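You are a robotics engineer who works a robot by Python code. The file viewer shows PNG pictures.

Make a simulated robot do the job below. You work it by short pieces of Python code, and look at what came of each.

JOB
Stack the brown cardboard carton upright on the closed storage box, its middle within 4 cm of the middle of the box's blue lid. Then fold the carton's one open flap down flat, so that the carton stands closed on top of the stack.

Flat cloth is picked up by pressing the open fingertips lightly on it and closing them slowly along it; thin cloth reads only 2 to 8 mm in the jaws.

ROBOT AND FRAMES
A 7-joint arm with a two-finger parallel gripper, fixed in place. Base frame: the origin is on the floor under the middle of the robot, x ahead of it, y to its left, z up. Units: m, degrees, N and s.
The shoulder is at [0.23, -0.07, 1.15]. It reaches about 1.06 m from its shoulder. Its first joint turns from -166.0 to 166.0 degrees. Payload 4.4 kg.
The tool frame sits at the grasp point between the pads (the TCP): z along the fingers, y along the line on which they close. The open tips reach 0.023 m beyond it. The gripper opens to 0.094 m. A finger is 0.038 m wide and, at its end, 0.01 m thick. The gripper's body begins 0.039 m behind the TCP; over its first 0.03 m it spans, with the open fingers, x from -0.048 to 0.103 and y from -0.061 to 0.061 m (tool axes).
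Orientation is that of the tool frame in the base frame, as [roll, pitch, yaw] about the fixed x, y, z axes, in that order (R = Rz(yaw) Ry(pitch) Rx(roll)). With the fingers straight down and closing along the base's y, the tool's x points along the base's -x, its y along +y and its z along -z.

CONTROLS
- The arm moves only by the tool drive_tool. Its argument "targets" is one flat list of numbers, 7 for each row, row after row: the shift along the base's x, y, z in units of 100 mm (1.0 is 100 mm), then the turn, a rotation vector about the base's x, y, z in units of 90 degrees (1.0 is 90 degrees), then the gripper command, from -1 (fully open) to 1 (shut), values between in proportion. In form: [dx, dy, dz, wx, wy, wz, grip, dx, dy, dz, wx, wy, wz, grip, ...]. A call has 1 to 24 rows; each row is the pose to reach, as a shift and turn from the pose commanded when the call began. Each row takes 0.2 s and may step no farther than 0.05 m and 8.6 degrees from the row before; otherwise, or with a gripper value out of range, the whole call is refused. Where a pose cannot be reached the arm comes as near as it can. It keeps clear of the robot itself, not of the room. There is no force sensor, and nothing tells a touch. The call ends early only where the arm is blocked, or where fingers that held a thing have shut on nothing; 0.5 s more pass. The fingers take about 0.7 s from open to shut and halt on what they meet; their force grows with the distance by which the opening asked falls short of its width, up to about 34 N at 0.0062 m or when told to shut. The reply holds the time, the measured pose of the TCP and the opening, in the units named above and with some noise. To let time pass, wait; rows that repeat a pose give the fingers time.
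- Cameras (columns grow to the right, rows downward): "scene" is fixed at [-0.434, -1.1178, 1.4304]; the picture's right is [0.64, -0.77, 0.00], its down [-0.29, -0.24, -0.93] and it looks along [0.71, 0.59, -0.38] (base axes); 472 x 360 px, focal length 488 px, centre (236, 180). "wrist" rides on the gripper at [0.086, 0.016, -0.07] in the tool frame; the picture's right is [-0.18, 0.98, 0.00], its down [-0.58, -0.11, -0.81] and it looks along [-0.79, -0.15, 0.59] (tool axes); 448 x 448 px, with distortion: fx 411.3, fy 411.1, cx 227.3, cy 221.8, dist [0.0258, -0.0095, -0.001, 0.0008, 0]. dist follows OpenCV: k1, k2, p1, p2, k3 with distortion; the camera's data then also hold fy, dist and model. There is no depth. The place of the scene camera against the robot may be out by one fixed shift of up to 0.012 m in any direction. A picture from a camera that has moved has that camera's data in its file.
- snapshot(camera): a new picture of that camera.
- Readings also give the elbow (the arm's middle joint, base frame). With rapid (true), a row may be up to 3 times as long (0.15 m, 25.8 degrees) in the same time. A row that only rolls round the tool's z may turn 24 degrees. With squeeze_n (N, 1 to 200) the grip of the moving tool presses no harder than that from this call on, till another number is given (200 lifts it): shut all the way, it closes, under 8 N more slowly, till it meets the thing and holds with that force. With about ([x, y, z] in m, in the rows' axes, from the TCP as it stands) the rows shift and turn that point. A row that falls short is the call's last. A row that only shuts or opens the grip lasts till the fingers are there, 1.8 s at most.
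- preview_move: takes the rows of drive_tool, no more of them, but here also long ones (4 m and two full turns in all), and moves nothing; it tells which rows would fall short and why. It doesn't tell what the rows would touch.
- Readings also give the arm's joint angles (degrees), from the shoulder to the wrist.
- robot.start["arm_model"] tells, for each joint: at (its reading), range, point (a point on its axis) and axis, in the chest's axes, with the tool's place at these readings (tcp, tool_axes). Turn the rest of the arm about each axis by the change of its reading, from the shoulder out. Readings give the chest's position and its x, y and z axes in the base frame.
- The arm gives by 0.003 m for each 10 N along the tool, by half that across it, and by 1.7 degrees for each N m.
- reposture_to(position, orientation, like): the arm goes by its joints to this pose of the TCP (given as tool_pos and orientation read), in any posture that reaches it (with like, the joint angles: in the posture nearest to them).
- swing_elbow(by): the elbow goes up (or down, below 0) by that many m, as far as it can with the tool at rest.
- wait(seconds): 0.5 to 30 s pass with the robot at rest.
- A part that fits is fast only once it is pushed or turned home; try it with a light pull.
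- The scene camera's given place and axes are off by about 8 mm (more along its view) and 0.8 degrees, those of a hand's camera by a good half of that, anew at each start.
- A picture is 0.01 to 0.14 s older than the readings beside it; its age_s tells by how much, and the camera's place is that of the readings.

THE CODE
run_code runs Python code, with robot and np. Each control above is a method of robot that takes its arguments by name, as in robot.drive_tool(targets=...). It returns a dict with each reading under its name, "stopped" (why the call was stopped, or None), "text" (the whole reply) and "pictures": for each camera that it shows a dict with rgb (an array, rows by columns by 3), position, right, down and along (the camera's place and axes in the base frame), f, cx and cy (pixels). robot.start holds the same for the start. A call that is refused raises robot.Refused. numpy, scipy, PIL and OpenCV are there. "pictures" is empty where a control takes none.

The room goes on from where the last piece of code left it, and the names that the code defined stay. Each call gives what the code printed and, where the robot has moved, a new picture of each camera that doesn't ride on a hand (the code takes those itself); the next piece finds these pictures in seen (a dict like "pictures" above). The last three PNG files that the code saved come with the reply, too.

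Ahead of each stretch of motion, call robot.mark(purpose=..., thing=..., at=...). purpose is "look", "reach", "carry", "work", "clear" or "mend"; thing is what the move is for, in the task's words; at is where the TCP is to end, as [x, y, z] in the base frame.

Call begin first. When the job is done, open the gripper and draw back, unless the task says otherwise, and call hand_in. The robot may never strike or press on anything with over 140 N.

Request:
begin()

```text
The code runs in /workdir/runs/start0.
t: 0.0
tool_pos: [0.4066, -0.3706, 1.3222]
orientation: [-180.0, 0.0, 180.0]
opening: 0.094
joint angles: [54.5, -11.4, -4.3, 123.1, -0.9, 68.3, -58.4]
elbow: [0.1992, -0.0279, 1.6134]
chest position: [0.2315, -0.0002, 1.1491]
chest axes: [[1.0, -0.0002, -0.0009], [0.0002, 1.0, 0.0005], [0.0009, -0.0005, 1.0]]
at 0 s; pictures: scene
```

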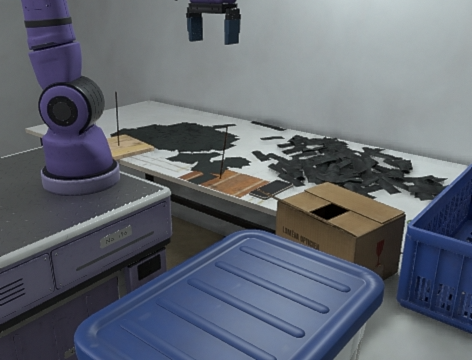

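```python
from PIL import Image
import json
print(robot.start.keys())
print(robot.start['arm_model'])
print(robot.start['text'])
s=robot.snapshot(camera='scene'); w=robot.snapshot(camera='wrist')
S0=s['pictures']['scene']; W0=w['pictures']['wrist']
for p in (S0,W0):
    print({k:v for k,v in p.items() if k!='rgb'})
Image.fromarray(S0['rgb']).resize((1416,1080),Image.LANCZOS).save('s0.png')
Image.fromarray(W0['rgb']).resize((896,896),Image.LANCZOS).save('w0.png')
```

```text
dict_keys(['stopped', 'text', 't', 'tool_pos', 'orientation', 'opening', 'joint angles', 'elbow', 'chest position', 'chest axes', 'pictures', 'arm_model'])
{'at': [54.48, -11.41, -4.33, 123.13, -0.92, 68.25, -58.37], 'range': [[-164.0, 164.0], [-84.0, 118.0], [-147.0, 147.0], [2.0, 147.0], [-164.0, 164.0], [-115.0, 115.0], [-172.0, 172.0]], 'point': [[-0.0009, -0.0695, -0.1595], [-0.001, -0.0694, 0.0005], [-0.0172, -0.0468, 0.1377], [-0.0338, -0.0292, 0.4659], [0.0382, -0.1475, 0.4559], [0.1752, -0.37, 0.3519], [0.1753, -0.37, 0.2819]], 'axis': [[0.0009, -0.0005, -1.0], [0.8139, 0.581, 0.0004], [-0.1158, 0.1615, 0.98], [0.8545, 0.5191, 0.0154], [0.4873, -0.7911, -0.3697], [0.8516, 0.5243, 0.0005], [0.0009, -0.0005, -1.0]], 'slides': [False, False, False, False, False, False, False], 'tcp': [0.1754, -0.3701, 0.1749], 'tool_axes': [[-1.0, 0.0002, -0.0009], [0.0002, 1.0, -0.0005], [0.0009, -0.0005, -1.0]]}
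t: 0.0
tool_pos: [0.4066, -0.3706, 1.3222]
orientation: [-180.0, 0.0, 180.0]
opening: 0.094
joint angles: [54.5, -11.4, -4.3, 123.1, -0.9, 68.3, -58.4]
elbow: [0.1992, -0.0279, 1.6134]
chest position: [0.2315, -0.0002, 1.1491]
chest axes: [[1.0, -0.0002, -0.0009], [0.0002, 1.0, 0.0005], [0.0009, -0.0005, 1.0]]
{'position': array([-0.434 , -1.1178,  1.4304]), 'right': array([ 0.6361, -0.7716,  0.    ]), 'down': array([-0.2917, -0.2405, -0.9258]), 'along': array([ 0.7143,  0.5889, -0.378 ]), 'f': 488.0, 'cx': 236.0, 'cy': 180.0, 'age_s': 0.056}
{'position': array([ 0.3224, -0.3546,  1.3935]), 'right': array([0.1832, 0.9831, 0.0014]), 'down': array([ 0.584 , -0.11  ,  0.8043]), 'along': array([ 0.7908, -0.1465, -0.5943]), 'f': 411.3, 'cx': 227.3, 'cy': 221.8, 'fy': 411.1, 'dist': array([ 0.0258, -0.0095, -0.001 ,  0.0008,  0.    ]), 'model': 'radial', 'age_s': 0.017}
at 0 s; pictures: s0.png, w0.png
```

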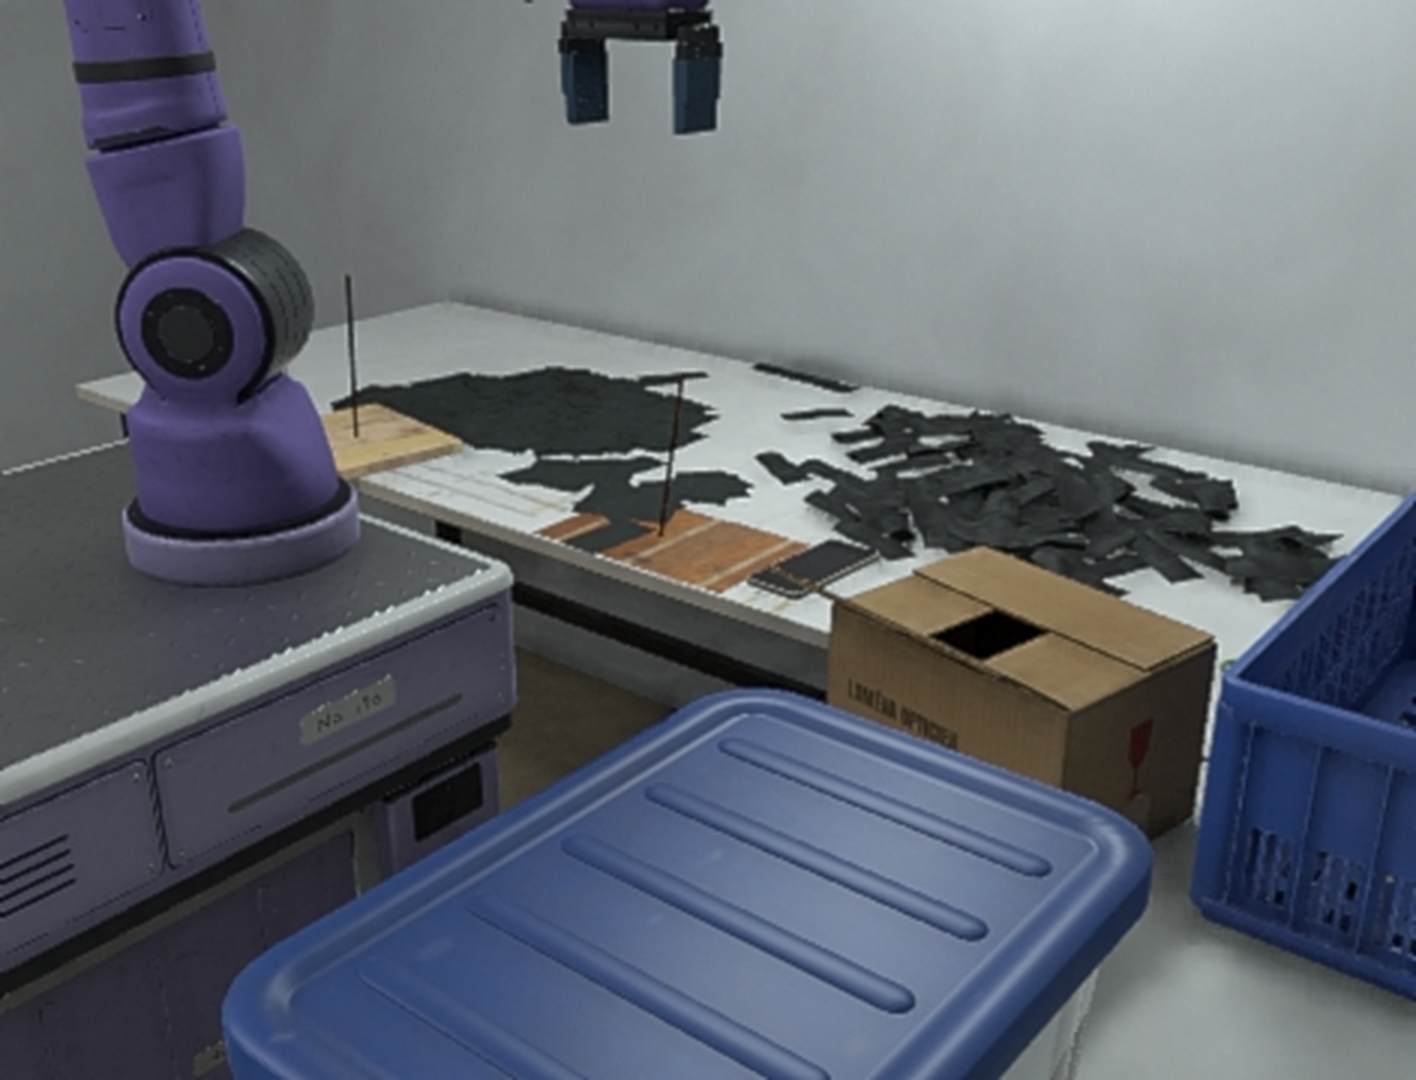

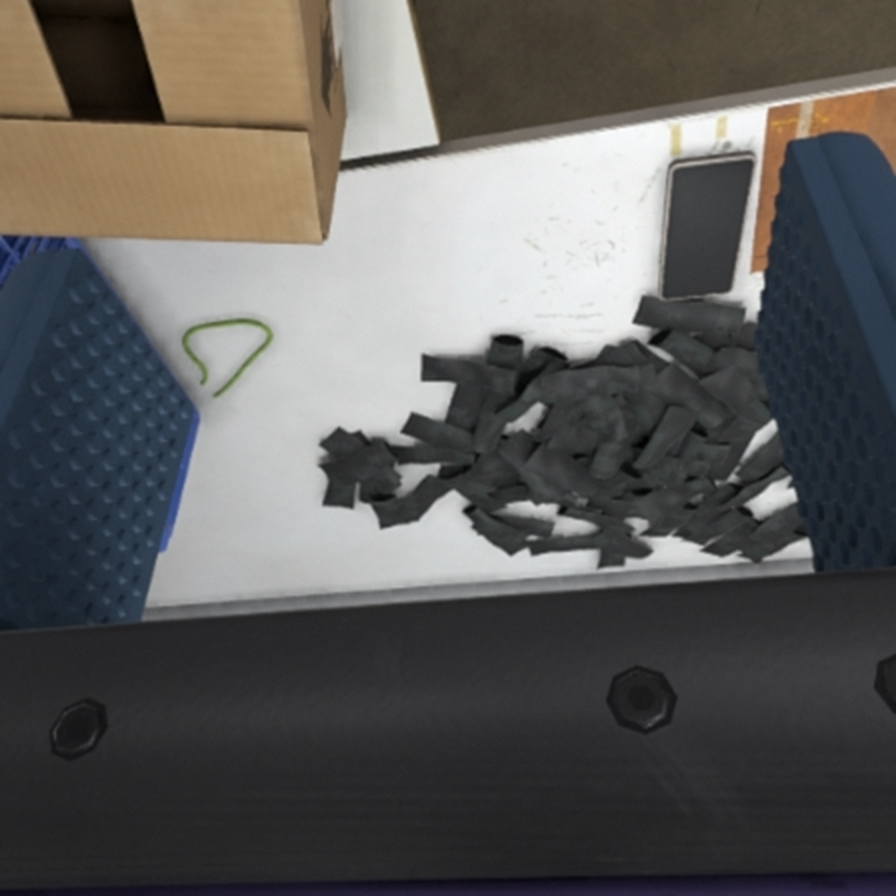

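```python
import cv2
def crop(p,x0,y0,x1,y1,k,name,grid=10):
    im=Image.fromarray(p['rgb'] if isinstance(p,dict) else p).crop((x0,y0,x1,y1)).resize(((x1-x0)*k,(y1-y0)*k),Image.BICUBIC)
    a=np.array(im).copy()
    for x in range((x0//grid+1)*grid,x1,grid):
        X=int((x-x0+0.5)*k); cv2.line(a,(X,0),(X,8),(255,255,0),1); cv2.putText(a,str(x),(X-12,20),0,0.35,(255,255,0),1)
    for y in range((y0//grid+1)*grid,y1,grid):
        Y=int((y-y0+0.5)*k); cv2.line(a,(0,Y),(8,Y),(255,255,0),1); cv2.putText(a,str(y),(10,Y+4),0,0.35,(255,255,0),1)
    Image.fromarray(a).save(name)
def avg(cam,n=8):
    ps=[robot.snapshot(camera=cam)['pictures'][cam] for _ in range(n)]
    p=dict(ps[-1]); p['rgb']=np.mean([q['rgb'].astype(float) for q in ps],0).round().astype(np.uint8)
    for k in ('position','right','down','along'): p[k]=np.mean([q[k] for q in ps],0)
    return p
S0=avg('scene'); W0=avg('wrist')
crop(S0,265,170,415,290,8,'c.png')
crop(W0,0,0,230,140,5,'d.png')
```

```text
at 0 s; pictures: c.png, d.png
```

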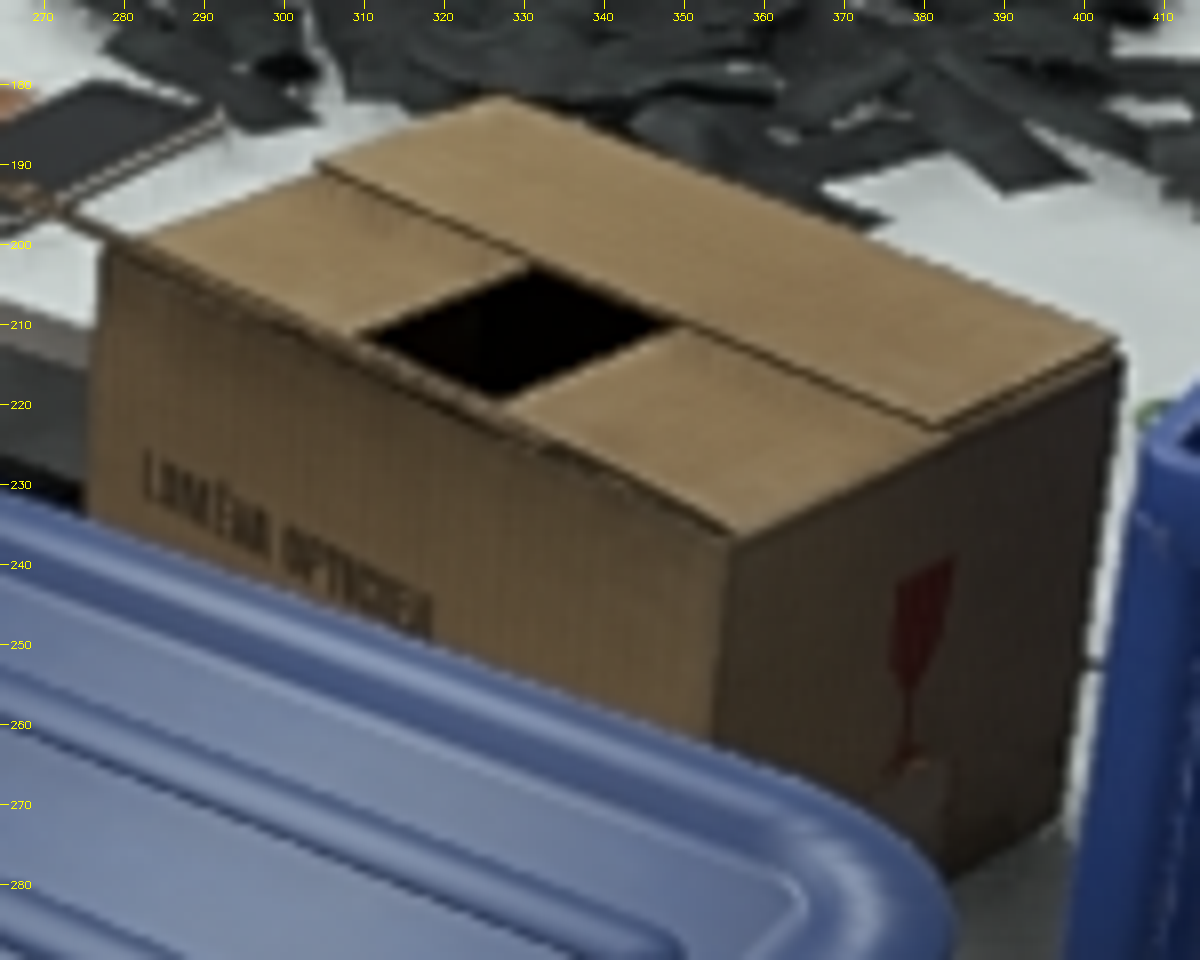

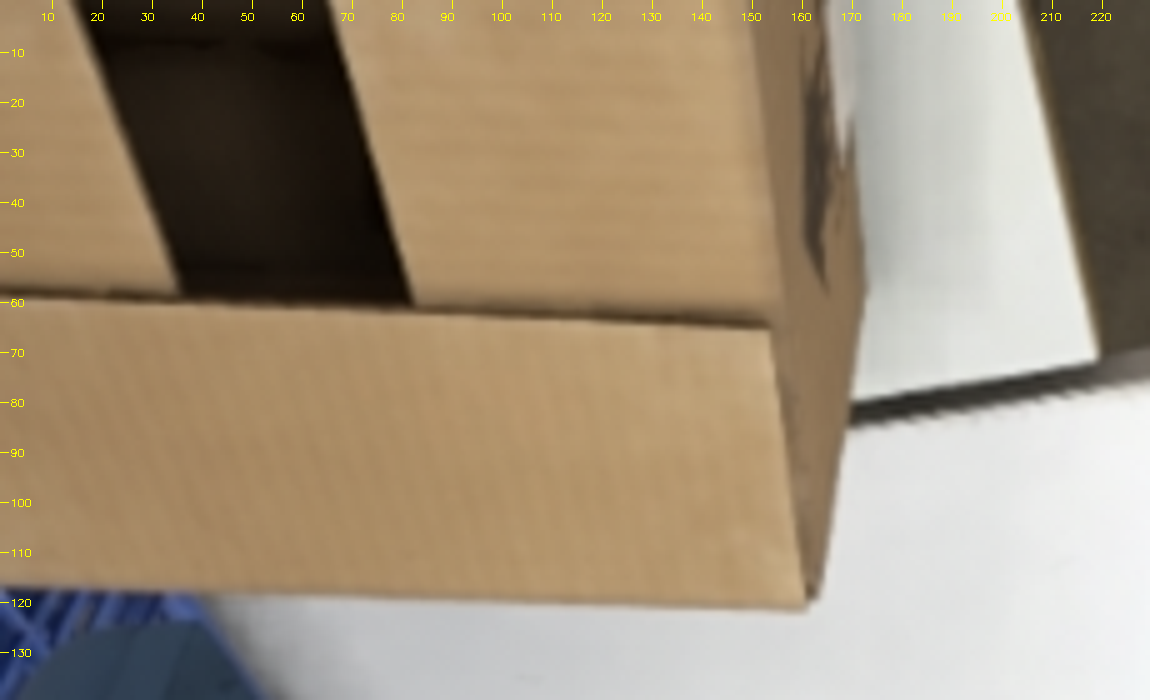

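```python
np.set_printoptions(precision=4,suppress=True)
def ray(p,u,v):
    if 'dist' in p:
        K=np.array([[p['f'],0,p['cx']],[0,p['fy'],p['cy']],[0,0,1]])
        x,y=cv2.undistortPoints(np.array([[[u,v]]],float),K,np.array(p['dist']))[0,0]
    else: x,y=(u-p['cx'])/p['f'],(v-p['cy'])/p['f']
    d=p['along']+x*p['right']+y*p['down']; return np.array(p['position']),d/np.linalg.norm(d)
def proj(p,P):
    P=np.atleast_2d(P)-p['position']; c=np.stack([P@p['right'],P@p['down'],P@p['along']],1)
    K=np.array([[p['f'],0,p['cx']],[0,p.get('fy',p['f']),p['cy']],[0,0,1]])
    return cv2.projectPoints(c,np.zeros(3),np.zeros(3),K,np.array(p.get('dist',np.zeros(5))))[0][:,0]
def tri(*obs):
    A=np.zeros((3,3));b=np.zeros(3);rs=[]
    for p,u,v in obs:
        o,d=ray(p,u,v);M=np.eye(3)-np.outer(d,d);A+=M;b+=M@o;rs.append((o,M))
    X=np.linalg.solve(A,b);return X,[round(float(np.linalg.norm(M@(X-o))),4) for o,M in rs]
def onz(p,u,v,z):
    o,d=ray(p,u,v);return o+d*(z-o[2])/d[2]
for a,b in [((327.5,181.3),(161,121.5)),((304,189.5),(153.3,65.3)),((331,202.5),(82,60.5)),((349.5,210),(35.5,58)),((292,183.3),(331,148)),((265,199),(335,79)),((276,179.5),(369,147))]:
    print(tri((S0,*a),(W0,*b)))
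```

```text
(array([ 0.6923, -0.5199,  0.9181]), [0.0025, 0.0025])
(array([ 0.6032, -0.5008,  0.918 ]), [0.0033, 0.0033])
(array([ 0.5852, -0.591 ,  0.9122]), [0.0019, 0.0019])
(array([ 0.5723, -0.648 ,  0.9127]), [0.0007, 0.0007])
(array([ 0.9433, -0.2488,  0.7613]), [0.0058, 0.0058])
(array([ 0.787 , -0.2434,  0.7515]), [0.0047, 0.0047])
(array([ 0.9643, -0.1675,  0.7495]), [0.0084, 0.0084])
at 0 s; pictures: none, as the robot has not moved
```

```python
for n,uv in dict(A=(327.5,181.3),B=(404.5,212),B2=(405,214),C=(356.3,237),D=(277.5,199.5),m1=(304,189.5),m2=(381.5,222.5),h3=(309,211.5),h4=(327,220)).items():
    print(n,onz(S0,*uv,0.918),onz(S0,*uv,0.912))
for z in (0.74,0.75,0.76,0.77): print(onz(S0,397.5,271.5,z),onz(W0,173,57,z),onz(W0,219.5,71,z))
crop(S0,65,215,395,360,4,'c.png',grid=20)
crop(S0,380,150,472,360,5,'d.png',grid=10)
```

```text
A [ 0.6876 -0.5204  0.918 ] [ 0.7007 -0.5134  0.912 ]
B [ 0.6345 -0.7596  0.918 ] [ 0.647  -0.7554  0.912 ]
B2 [ 0.6247 -0.7647  0.918 ] [ 0.6371 -0.7606  0.912 ]
C [ 0.4483 -0.7272  0.918 ] [ 0.4586 -0.7226  0.912 ]
D [ 0.5004 -0.4836  0.918 ] [ 0.5113 -0.4761  0.912 ]
m1 [ 0.5975 -0.501   0.918 ] [ 0.6096 -0.4938  0.912 ]
m2 [ 0.5476 -0.7403  0.918 ] [ 0.5591 -0.7359  0.912 ]
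h3 [ 0.4914 -0.5818  0.918 ] [ 0.5023 -0.5755  0.912 ]
h4 [ 0.4793 -0.6377  0.918 ] [ 0.49  -0.632  0.912]
[ 0.6551 -0.7568  0.74  ] [ 0.7036 -0.5202  0.74  ] [ 0.7448 -0.4466  0.74  ]
[ 0.6393 -0.762   0.75  ] [ 0.6977 -0.5177  0.75  ] [ 0.7383 -0.4452  0.75  ]
[ 0.6235 -0.7672  0.76  ] [ 0.6919 -0.5151  0.76  ] [ 0.7319 -0.4438  0.76  ]
[ 0.6078 -0.7724  0.77  ] [ 0.6861 -0.5126  0.77  ] [ 0.7254 -0.4424  0.77  ]
at 0 s; pictures: c.png, d.png
```

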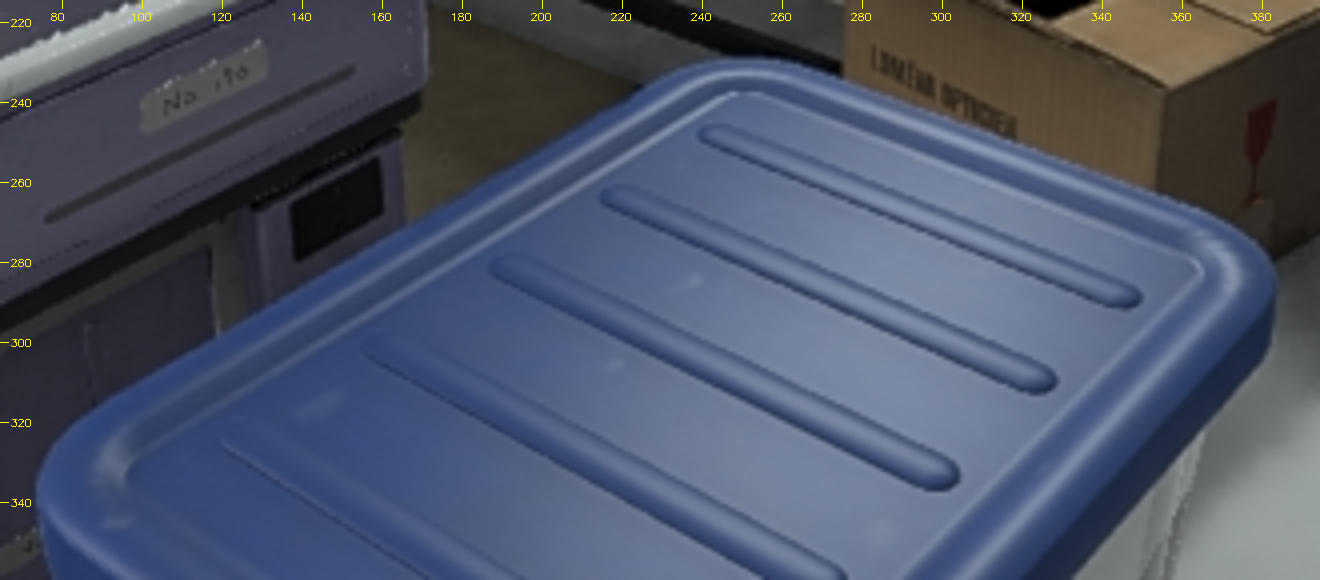

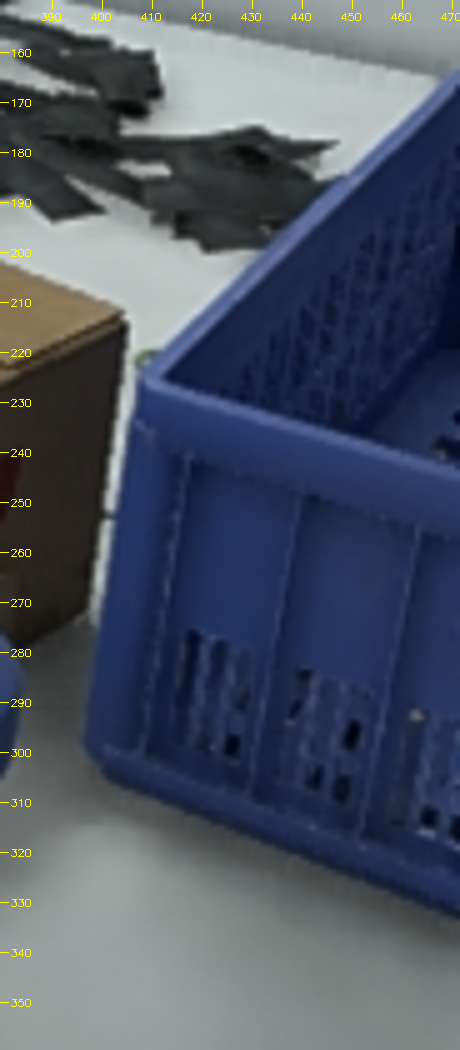

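```python
from scipy.spatial.transform import Rotation as Rot, Slerp
def Rz(a): return Rot.from_euler('z',a,degrees=True)
R0=Rot.from_euler('xyz',robot.start['orientation'],degrees=True); P0=np.array(robot.start['tool_pos'])
cmd=dict(p=P0.copy(),R=R0,g=-1.0)
camT={k:R0.inv().apply(W0[k]-(P0 if k=='position' else 0)) for k in ('position','right','down','along')}
def camat(p,R):
    c={k:v for k,v in W0.items() if k!='rgb'}
    for k in camT: c[k]=R.apply(camT[k])+(p if k=='position' else 0)
    return c
Z=np.array([0,0,1.])
C=np.array([0.4586,-0.7226,0.912]);D=np.array([0.5113,-0.4761,0.912])
h=(D-C)/np.linalg.norm(D-C); n=np.cross(Z,h); print(h,n)
for el in (25,33,40):
    f=0.0925*(n*np.cos(np.radians(el))+Z*np.sin(np.radians(el)))
    print(el,proj(S0,[C+f,D+f]).ravel())
lidpx=[(247,237),(367,281),(96,333),(241,305)]
for z in (0.9,0.95,1.0,1.05): print(z,[onz(S0,*q,z)[:2] for q in lidpx])
f=0.0925*(n*np.cos(np.radians(33))+Z*np.sin(np.radians(33)))
for p,yaw,tilt in [((0.39,-0.40,1.29),-102,0),((0.38,-0.42,1.25),-102,0),((0.38,-0.42,1.25),-95,0),((0.38,-0.45,1.2),-102,0)]:
    c=camat(np.array(p),Rz(yaw)*R0)
    print(p,yaw,'flap',proj(c,[C,D,C+f,D+f]).round().tolist(),'lid',proj(c,[onz(S0,*q,0.97) for q in lidpx]).round().tolist())
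```

```text
[0.2091 0.9779 0.    ] [-0.9779  0.2091  0.    ]
25 [331.9088 232.5449 252.6626 193.7294]
33 [334.358  226.7781 254.6896 188.8302]
40 [336.8759 221.9006 256.8484 184.7184]
0.9 [array([ 0.3238, -0.5249]), array([ 0.3339, -0.8087]), array([-0.0845, -0.5345]), array([ 0.1231, -0.67  ])]
0.95 [array([ 0.2524, -0.5808]), array([ 0.2615, -0.8378]), array([-0.1174, -0.5895]), array([ 0.0706, -0.7122])]
1.0 [array([ 0.1809, -0.6367]), array([ 0.1891, -0.8669]), array([-0.1504, -0.6445]), array([ 0.0181, -0.7544])]
1.05 [array([ 0.1095, -0.6926]), array([ 0.1167, -0.8961]), array([-0.1833, -0.6995]), array([-0.0345, -0.7966])]
(0.39, -0.4, 1.29) -102 flap [[366.0, 110.0], [393.0, -128.0], [312.0, 145.0], [307.0, -85.0]] lid [[165.0, 128.0], [243.0, 233.0], [-41.0, 202.0], [108.0, 218.0]]
(0.38, -0.42, 1.25) -102 flap [[379.0, 117.0], [417.0, -149.0], [320.0, 154.0], [321.0, -102.0]] lid [[161.0, 137.0], [245.0, 246.0], [-59.0, 215.0], [101.0, 231.0]]
(0.38, -0.42, 1.25) -95 flap [[349.0, 130.0], [407.0, -120.0], [292.0, 161.0], [315.0, -88.0]] lid [[134.0, 129.0], [210.0, 246.0], [-115.0, 190.0], [62.0, 221.0]]
(0.38, -0.45, 1.2) -102 flap [[386.0, 126.0], [437.0, -186.0], [321.0, 168.0], [321.0, -131.0]] lid [[141.0, 150.0], [239.0, 265.0], [-97.0, 233.0], [80.0, 249.0]]
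at 0 s; pictures: none, as the robot has not moved
```

```python
def rows_of(path):
    out=[]
    for p,R,g in path:
        out+=list((np.array(p)-cmd['p'])/0.1)+list((R*cmd['R'].inv()).as_rotvec(degrees=True)/90)+[float(g)]
    return [float(x) for x in out]
def seg(a,b,n=None,ease=True,vp=0.04,vr=7.5):
    p0,Ra,g0=a;p1,Rb,g1=b;p0=np.array(p0);p1=np.array(p1)
    rv=(Rb*Ra.inv()).as_rotvec()
    if n is None: n=max(2,int(np.ceil(max(np.linalg.norm(p1-p0)/vp,np.degrees(np.linalg.norm(rv))/vr)))+(1 if ease else 0))
    w=np.ones(n)
    if ease and n>2: w[0]=w[-1]=0.5
    s=np.cumsum(w)/w.sum()
    return [(p0+(p1-p0)*t,Rot.from_rotvec(rv*t)*Ra,g0+(g1-g0)*t) for t in s]
def now(): return (cmd['p'].copy(),cmd['R'],cmd['g'])
def preview(path): 
    r=robot.preview_move(targets=rows_of(path)); print(r['text']); return r
def go(path,**kw):
    r=robot.drive_tool(targets=rows_of(path),**kw)
    cmd.update(p=np.array(path[-1][0]),R=path[-1][1],g=path[-1][2])
    print(r['text'],'\nstopped:',r['stopped'],'\nerr',np.array(r['tool_pos'])-cmd['p'],(Rot.from_euler('xyz',r['orientation'],degrees=True)*cmd['R'].inv()).as_rotvec(degrees=True))
    return r
def Rtool(h,el):
    n=np.cross(Z,h); z=-(n*np.cos(np.radians(el))+Z*np.sin(np.radians(el)))
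    return Rot.from_matrix(np.stack([h,np.cross(z,h),z],1))
H=(C+D)/2
P1=np.array([0.345,-0.40,1.27]);R1=Rtool(h,90)
c=camat(P1,R1);print(proj(c,[C,D,C+f,D+f]).round().tolist(),'lid',proj(c,[onz(S0,*q,0.97) for q in lidpx]).round().tolist())
Rg=Rtool(h,45)
preview([(P1,R1,-1),(H-0.16*Rg.apply(Z),Rg,-1),(H-0.06*Rg.apply(Z),Rg,-1)])
robot.mark(purpose='reach',thing="carton's open flap",at=P1.tolist())
r=go(seg(now(),(P1,R1,-1)))
W1=avg('wrist')
crop(W1,0,0,448,330,3,'w1.png',grid=20)
```

```text
[[406.0, 109.0], [459.0, -149.0], [350.0, 145.0], [370.0, -103.0]] lid [[198.0, 128.0], [270.0, 237.0], [-23.0, 206.0], [131.0, 222.0]]
every row is in reach
t: 4.2
tool_pos: [0.3442, -0.4006, 1.2724]
orientation: [-179.8, 0.0, 78.1]
opening: 0.094
joint angles: [67.9, -9.0, -2.7, 128.5, -0.6, 60.5, 31.7]
elbow: [0.2168, -0.0415, 1.618]
joints allow a turn about the tool's z of: [140.0, -210.0]
chest position: [0.2315, -0.0002, 1.1491]
chest axes: [[1.0, 0.0, -0.0008], [0.0, 1.0, 0.0005], [0.0008, -0.0005, 1.0]] 
stopped: None 
err [-0.0008 -0.0006  0.0024] [0.0415 0.1956 0.1678]
at 4 s; pictures: scene, w1.png
```

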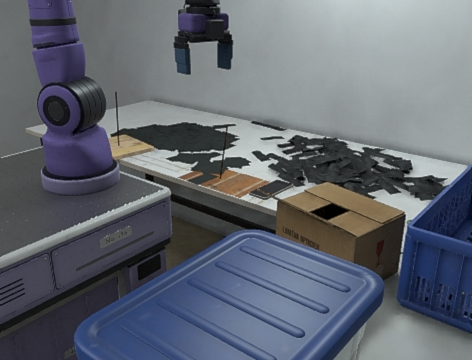

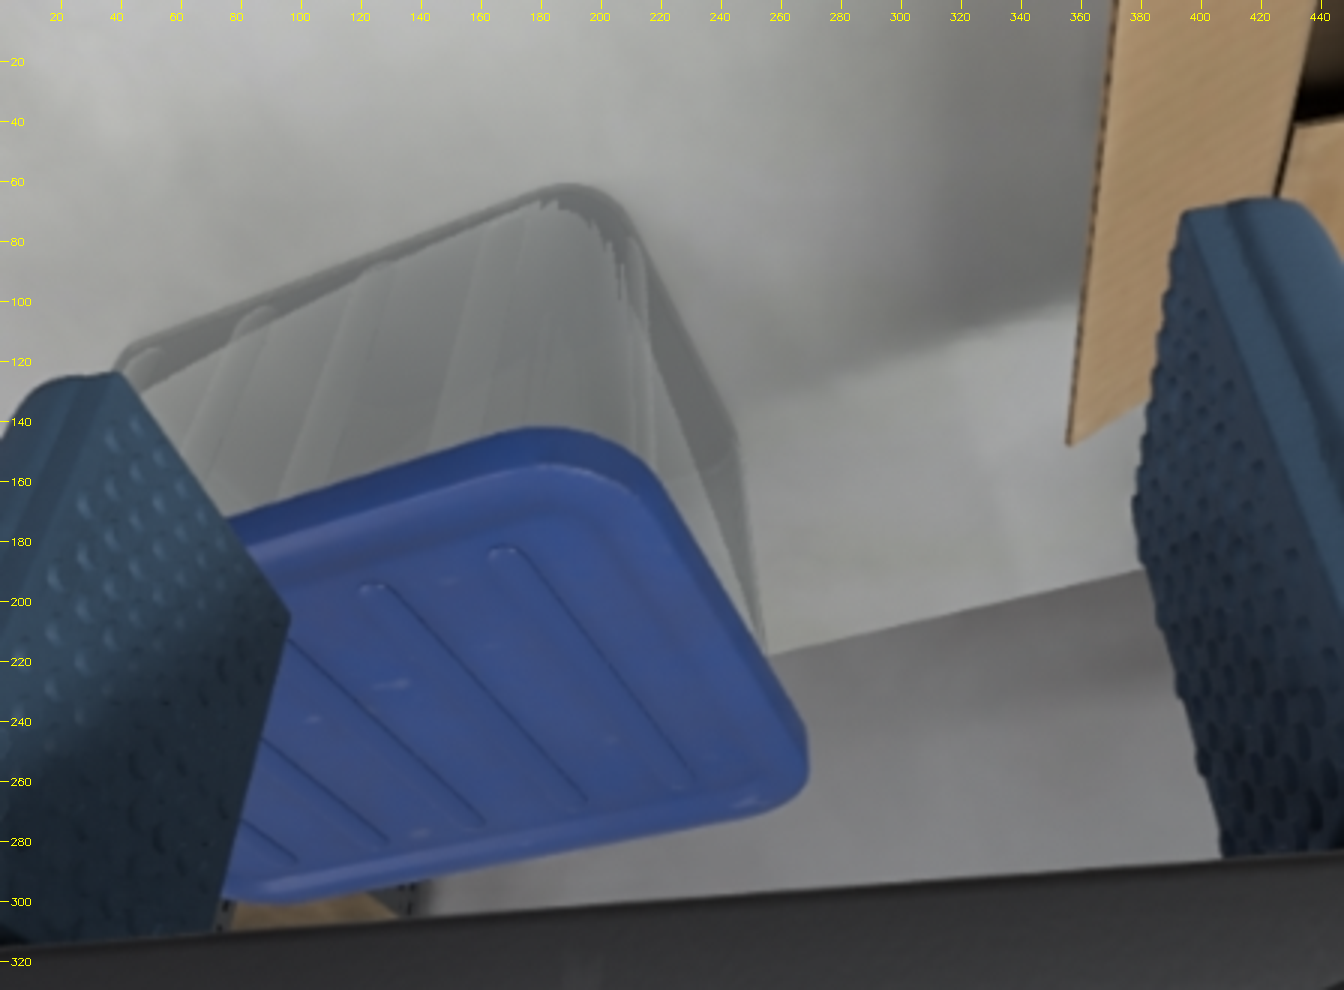

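```python
pairs=dict(rib1a=((240,246.5),(165.5,181)),rib2a=((215.5,262),(121.5,194)),rib1b=((349,290),(229,262)),rib2b=((328,311),(193,268)),rib3b=((303.5,335),(159,275)),
 scuffA=((236.5,285.5),(131,227.5)),scuffB=((218,305.5),(104,239.5)),flapC=((334,226.3),(356,147.5)),hole=((327,220),(431.5,41)))
for k,(a,b) in pairs.items(): print(k,tri((S0,*a),(W1,*b)))
for z in (0.955,0.963,0.97): print(z,onz(W1,356,147.5,z),onz(W1,371.5,0,z))
print(onz(W1,425,65,0.912),onz(W1,438,0,0.912),onz(W1,431.5,41,0.912))
def enh(p,x0,y0,x1,y1):
    a=p['rgb'].astype(float); s=a[y0:y1,x0:x1]; lo,hi=np.percentile(s,2,axis=(0,1)),np.percentile(s,98,axis=(0,1)); return np.clip((a-lo)/(hi-lo)*255,0,255).astype(np.uint8)
crop(enh(W1,110,180,220,275),70,135,275,305,6,'c.png')
```

```text
rib1a (array([ 0.1571, -0.6437,  0.9943]), [0.0032, 0.0032])
rib2a (array([ 0.0909, -0.6447,  0.994 ]), [0.0032, 0.0032])
rib1b (array([ 0.1579, -0.8549,  0.9961]), [0.0022, 0.0022])
rib2b (array([ 0.0934, -0.8545,  0.9943]), [0.0011, 0.0011])
rib3b (array([ 0.0278, -0.8547,  0.994 ]), [0.0009, 0.0009])
scuffA (array([ 0.0606, -0.7143,  0.9938]), [0.0026, 0.0026])
scuffB (array([ 0.0048, -0.7258,  0.9936]), [0.0028, 0.0028])
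flapC (array([ 0.3868, -0.7065,  0.9642]), [0.0037, 0.0037])
hole (array([ 0.4886, -0.6334,  0.9135]), [0.0008, 0.0008])
0.955 [ 0.3893 -0.7203  0.955 ] [ 0.4289 -0.5402  0.955 ]
0.963 [ 0.3891 -0.712   0.963 ] [ 0.4279 -0.5356  0.963 ]
0.97 [ 0.389  -0.7047  0.97  ] [ 0.427  -0.5316  0.97  ]
[ 0.4825 -0.6638  0.912 ] [ 0.496  -0.5908  0.912 ] [ 0.4896 -0.6353  0.912 ]
at 4 s; pictures: c.png
```

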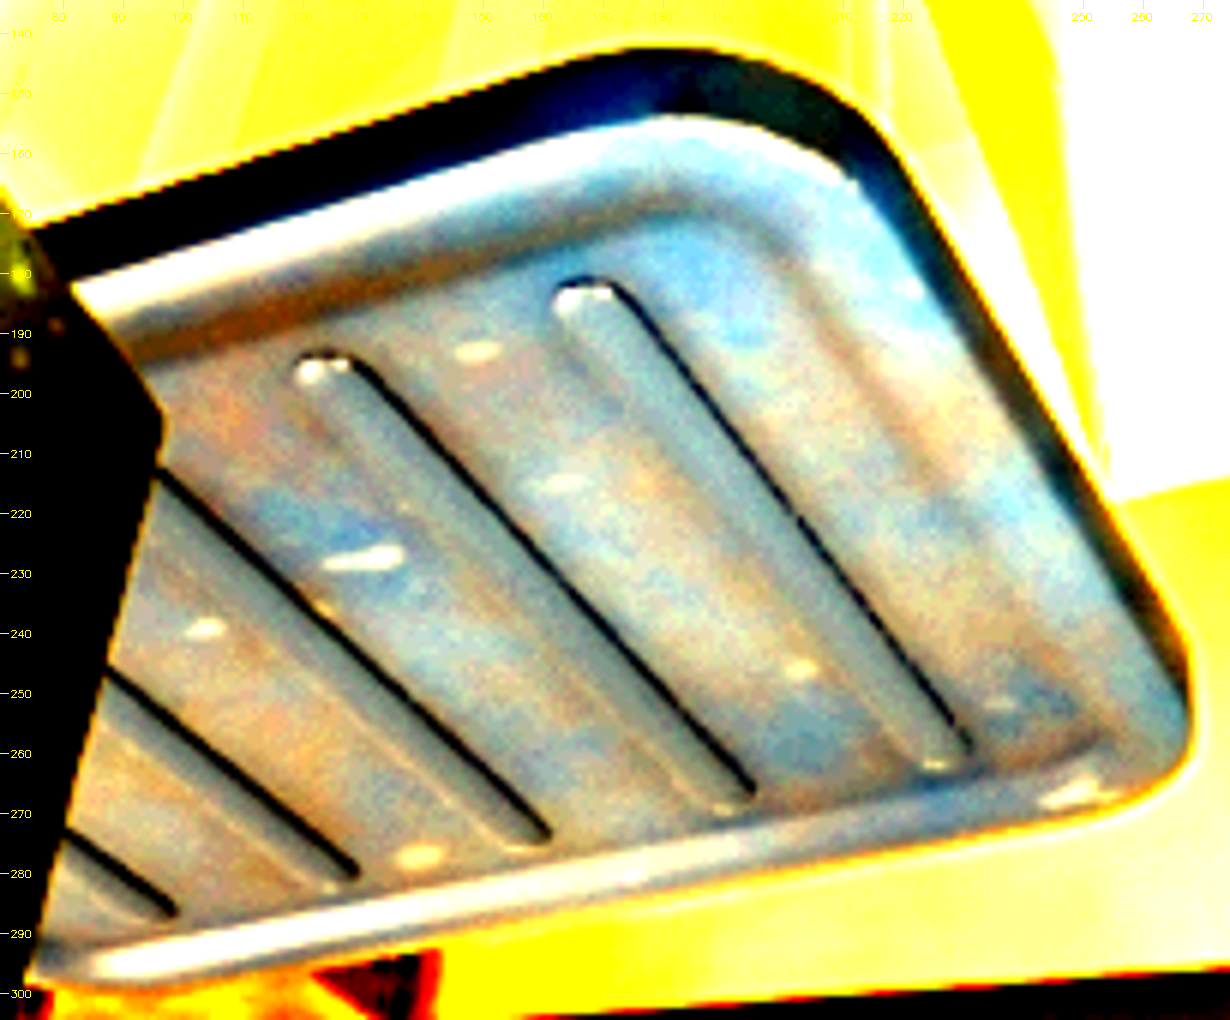

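```python
H=np.array([0.490,-0.604,0.913])
Rg=Rtool(h,40); zg=Rg.apply(Z)
Ppre=H-0.135*zg
path=seg(now(),(Ppre,Rg,-0.35))
preview(path)
robot.mark(purpose='reach',thing="carton's open flap",at=Ppre.tolist())
r=go(path)
W2=avg('wrist');S2=avg('scene')
def overlay(p,lines,col=(255,0,0),k=3,box=None,name='o.png'):
    Hh,Ww=p['rgb'].shape[:2]; x0,y0,x1,y1=box or (0,0,Ww,Hh)
    crop(p,x0,y0,x1,y1,k,name,grid=20 if k<5 else 10); a=np.array(Image.open(name)).copy()
    for A,B in lines:
        P=np.linspace(A,B,30); ok=((P-p['position'])@p['along'])/np.linalg.norm(P-p['position'],axis=1)>0.72
        if ok.sum()<2: continue
        q=((proj(p,P[ok])-[x0,y0]+0.5)*k).round().astype(np.int32); cv2.polylines(a,[q],False,col,1,cv2.LINE_AA)
    Image.fromarray(a).save(name)
f=0.093*(n*np.cos(np.radians(33))+Z*np.sin(np.radians(33)))
a,b=H-0.125*h,H+0.125*h
overlay(W2,[(a,b),(a,a+f),(a+f,b+f)],k=2,name='w2.png')
overlay(S2,[(a,b),(a,a+f),(a+f,b+f)],k=5,box=(180,100,420,290),name='s2.png')
```

```text
every row is in reach
t: 7.8
tool_pos: [0.3881, -0.5807, 1.0021]
orientation: [130.1, -0.2, 77.7]
opening: 0.0625
joint angles: [91.8, 37.1, 5.8, 125.1, 88.1, 44.4, -66.1]
elbow: [0.223, -0.3862, 1.498]
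joints allow a turn about the tool's z of: [230.0, -100.0]
chest position: [0.2308, 0.0001, 1.1493]
chest axes: [[1.0, 0.0, -0.0008], [0.0, 1.0, 0.0011], [0.0008, -0.0011, 1.0]] 
stopped: None 
err [-0.0008  0.0017  0.0023] [ 0.2166  0.0555 -0.2321]
at 8 s; pictures: scene, w2.png, s2.png
```

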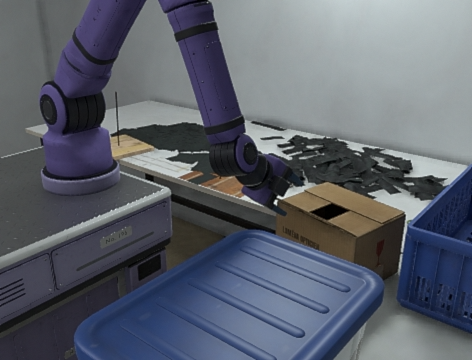

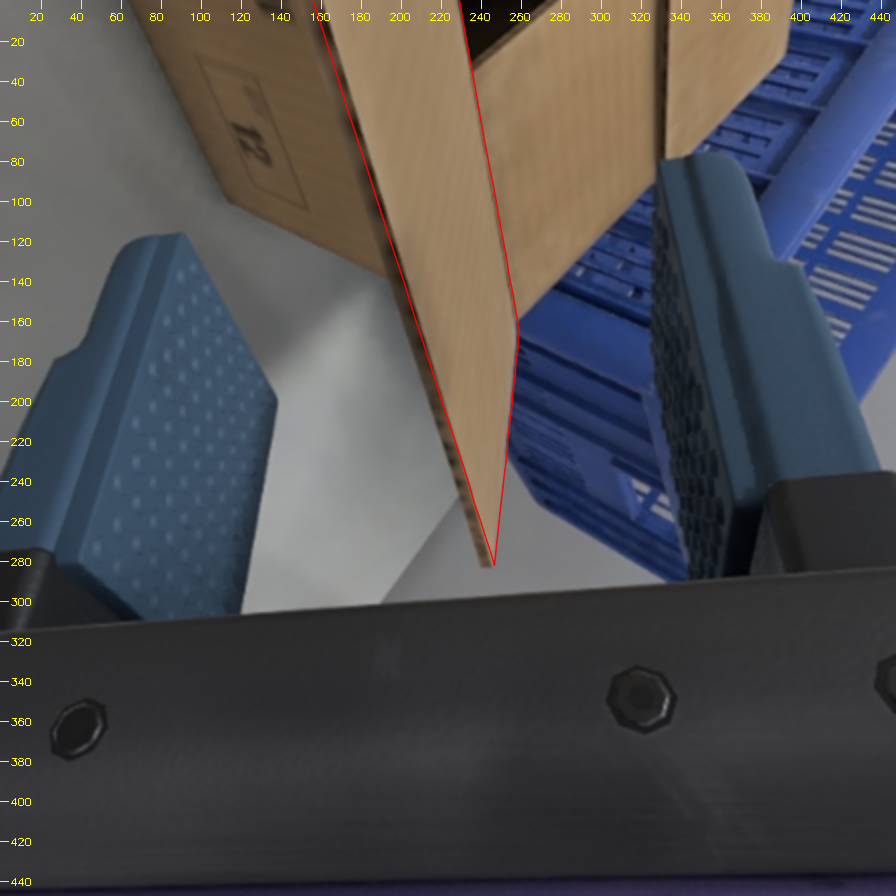

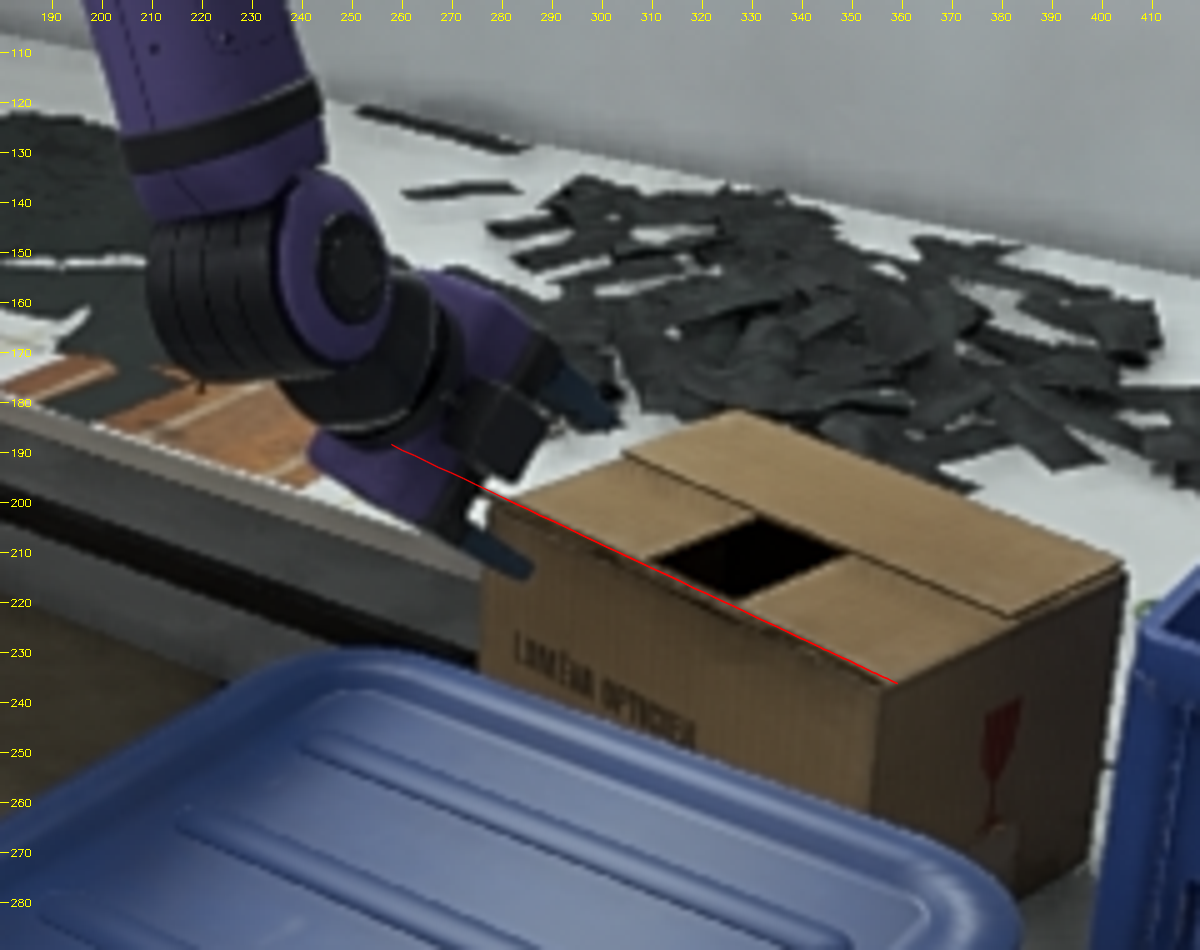

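```python
Hc=H+np.array([-0.0005,-0.001,-0.003]); DG=0.065
Pg=Hc-DG*zg
robot.mark(purpose='reach',thing="carton's open flap",at=Pg.tolist())
r=go(seg(now(),(Pg,Rg,-0.1),n=4)+[(Pg,Rg,1)])
W3=avg('wrist');S3=avg('scene')
f=-0.093*zg
overlay(W3,[(a,b),(a,a+f),(a+f,b+f)],k=2,name='w2.png')
overlay(S3,[(a,b),(a,a+f),(a+f,b+f)],k=5,box=(180,100,420,290),name='s2.png')
```

```text
t: 9.8
tool_pos: [0.4391, -0.5959, 0.9534]
orientation: [129.3, -0.1, 77.8]
opening: 0.0026
joint angles: [88.8, 44.5, 8.9, 121.0, 96.2, 41.3, -71.8]
elbow: [0.2423, -0.4266, 1.4541]
joints allow a turn about the tool's z of: [240.0, -100.0]
chest position: [0.2308, 0.0001, 1.1493]
chest axes: [[1.0, 0.0, -0.0008], [0.0, 1.0, 0.0011], [0.0008, -0.0011, 1.0]] 
stopped: None 
err [-0.0017 -0.0013  0.0016] [-0.0494 -0.7054 -0.1328]
at 10 s; pictures: scene, w2.png, s2.png
```

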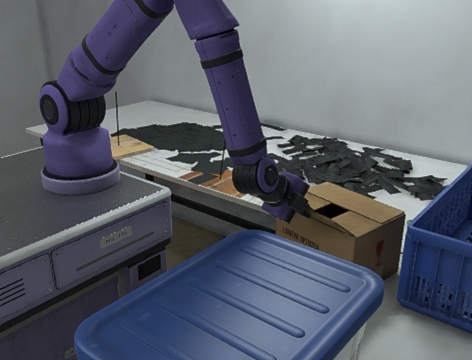

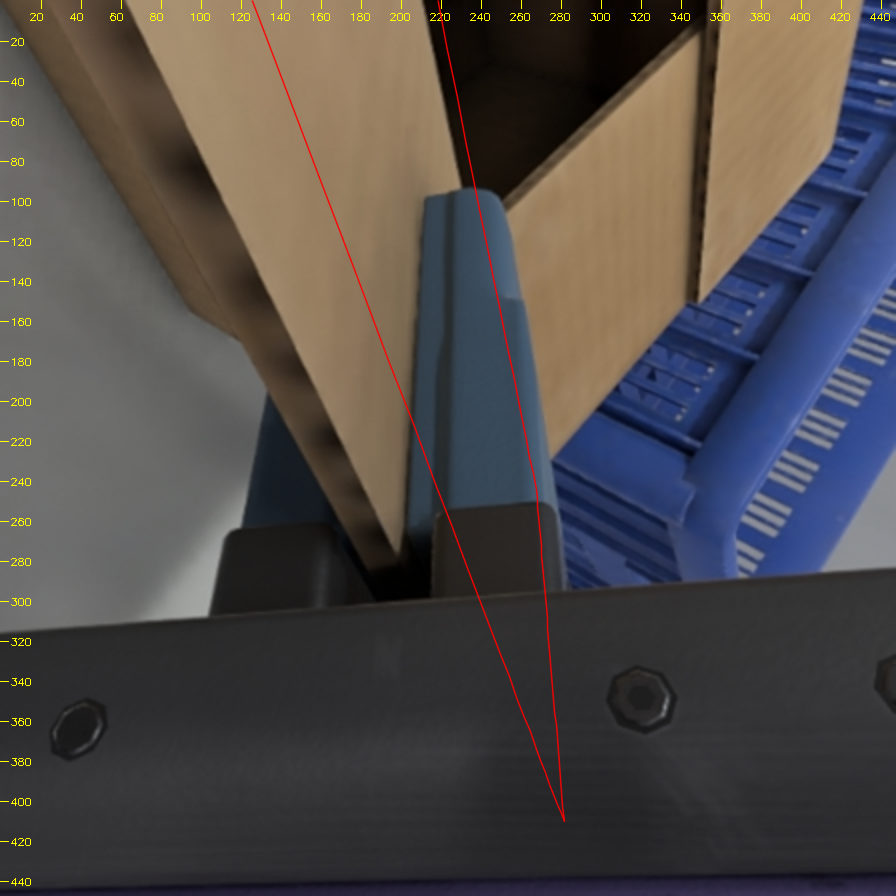

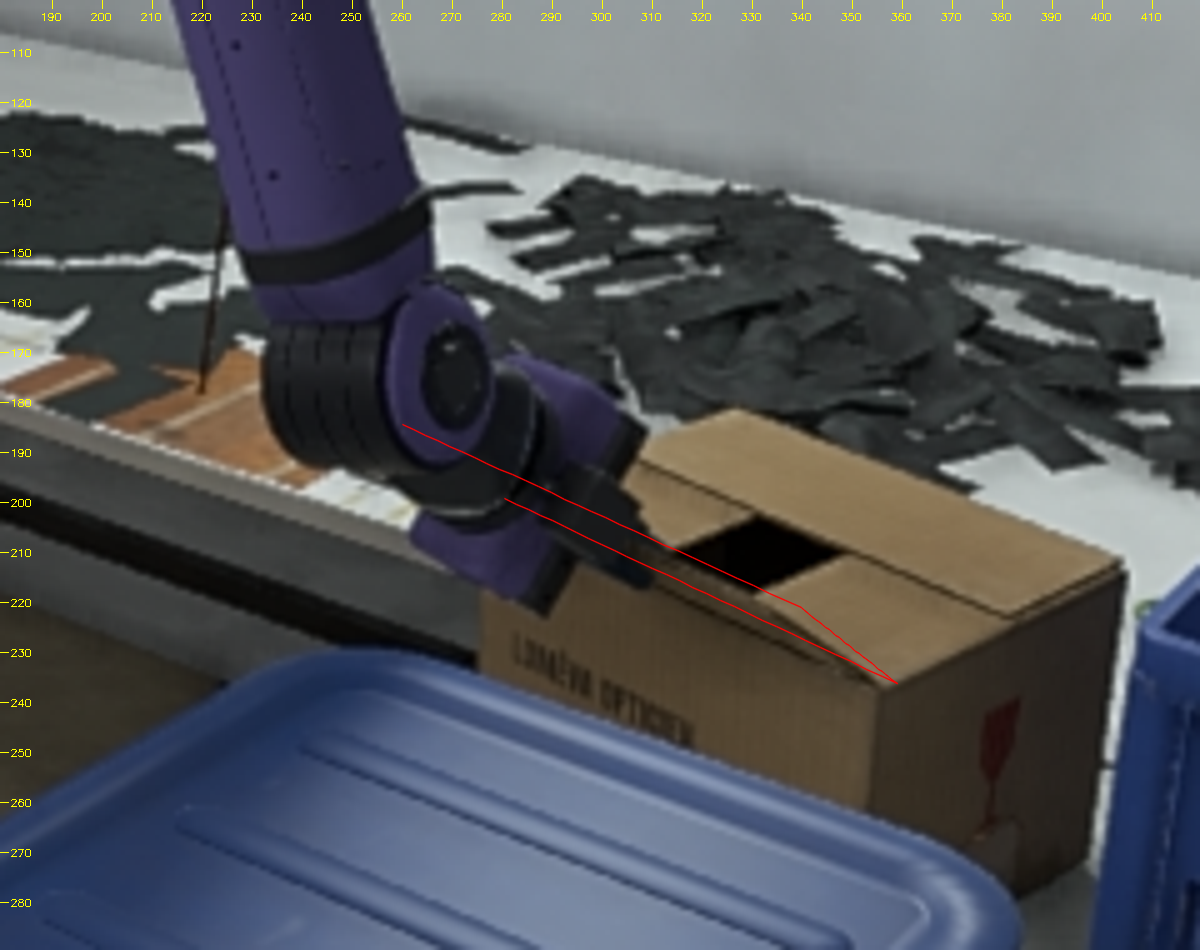

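```python
Pl=Pg+np.array([0.005,0,0.045])
robot.mark(purpose='carry',thing="brown cardboard carton",at=Pl.tolist())
r=go(seg(now(),(Pl,Rg,1),n=5))
W4=avg('wrist');S4=avg('scene')
overlay(W4,[],k=2,name='w2.png')
overlay(S4,[],k=5,box=(180,100,420,290),name='s2.png')
```

```text
t: 11.3
tool_pos: [0.4461, -0.595, 0.9976]
orientation: [130.3, -0.1, 77.9]
opening: 0.0024
joint angles: [87.5, 38.8, 8.6, 121.8, 92.0, 40.3, -64.3]
elbow: [0.2502, -0.3911, 1.4877]
joints allow a turn about the tool's z of: [230.0, -100.0]
chest position: [0.231, 0.0, 1.1493]
chest axes: [[1.0, 0.0, -0.0009], [0.0, 1.0, 0.0012], [0.0009, -0.0012, 1.0]] 
stopped: None 
err [ 0.0003 -0.0004  0.0008] [ 0.1606  0.2724 -0.032 ]
at 11 s; pictures: scene, w2.png, s2.png
```

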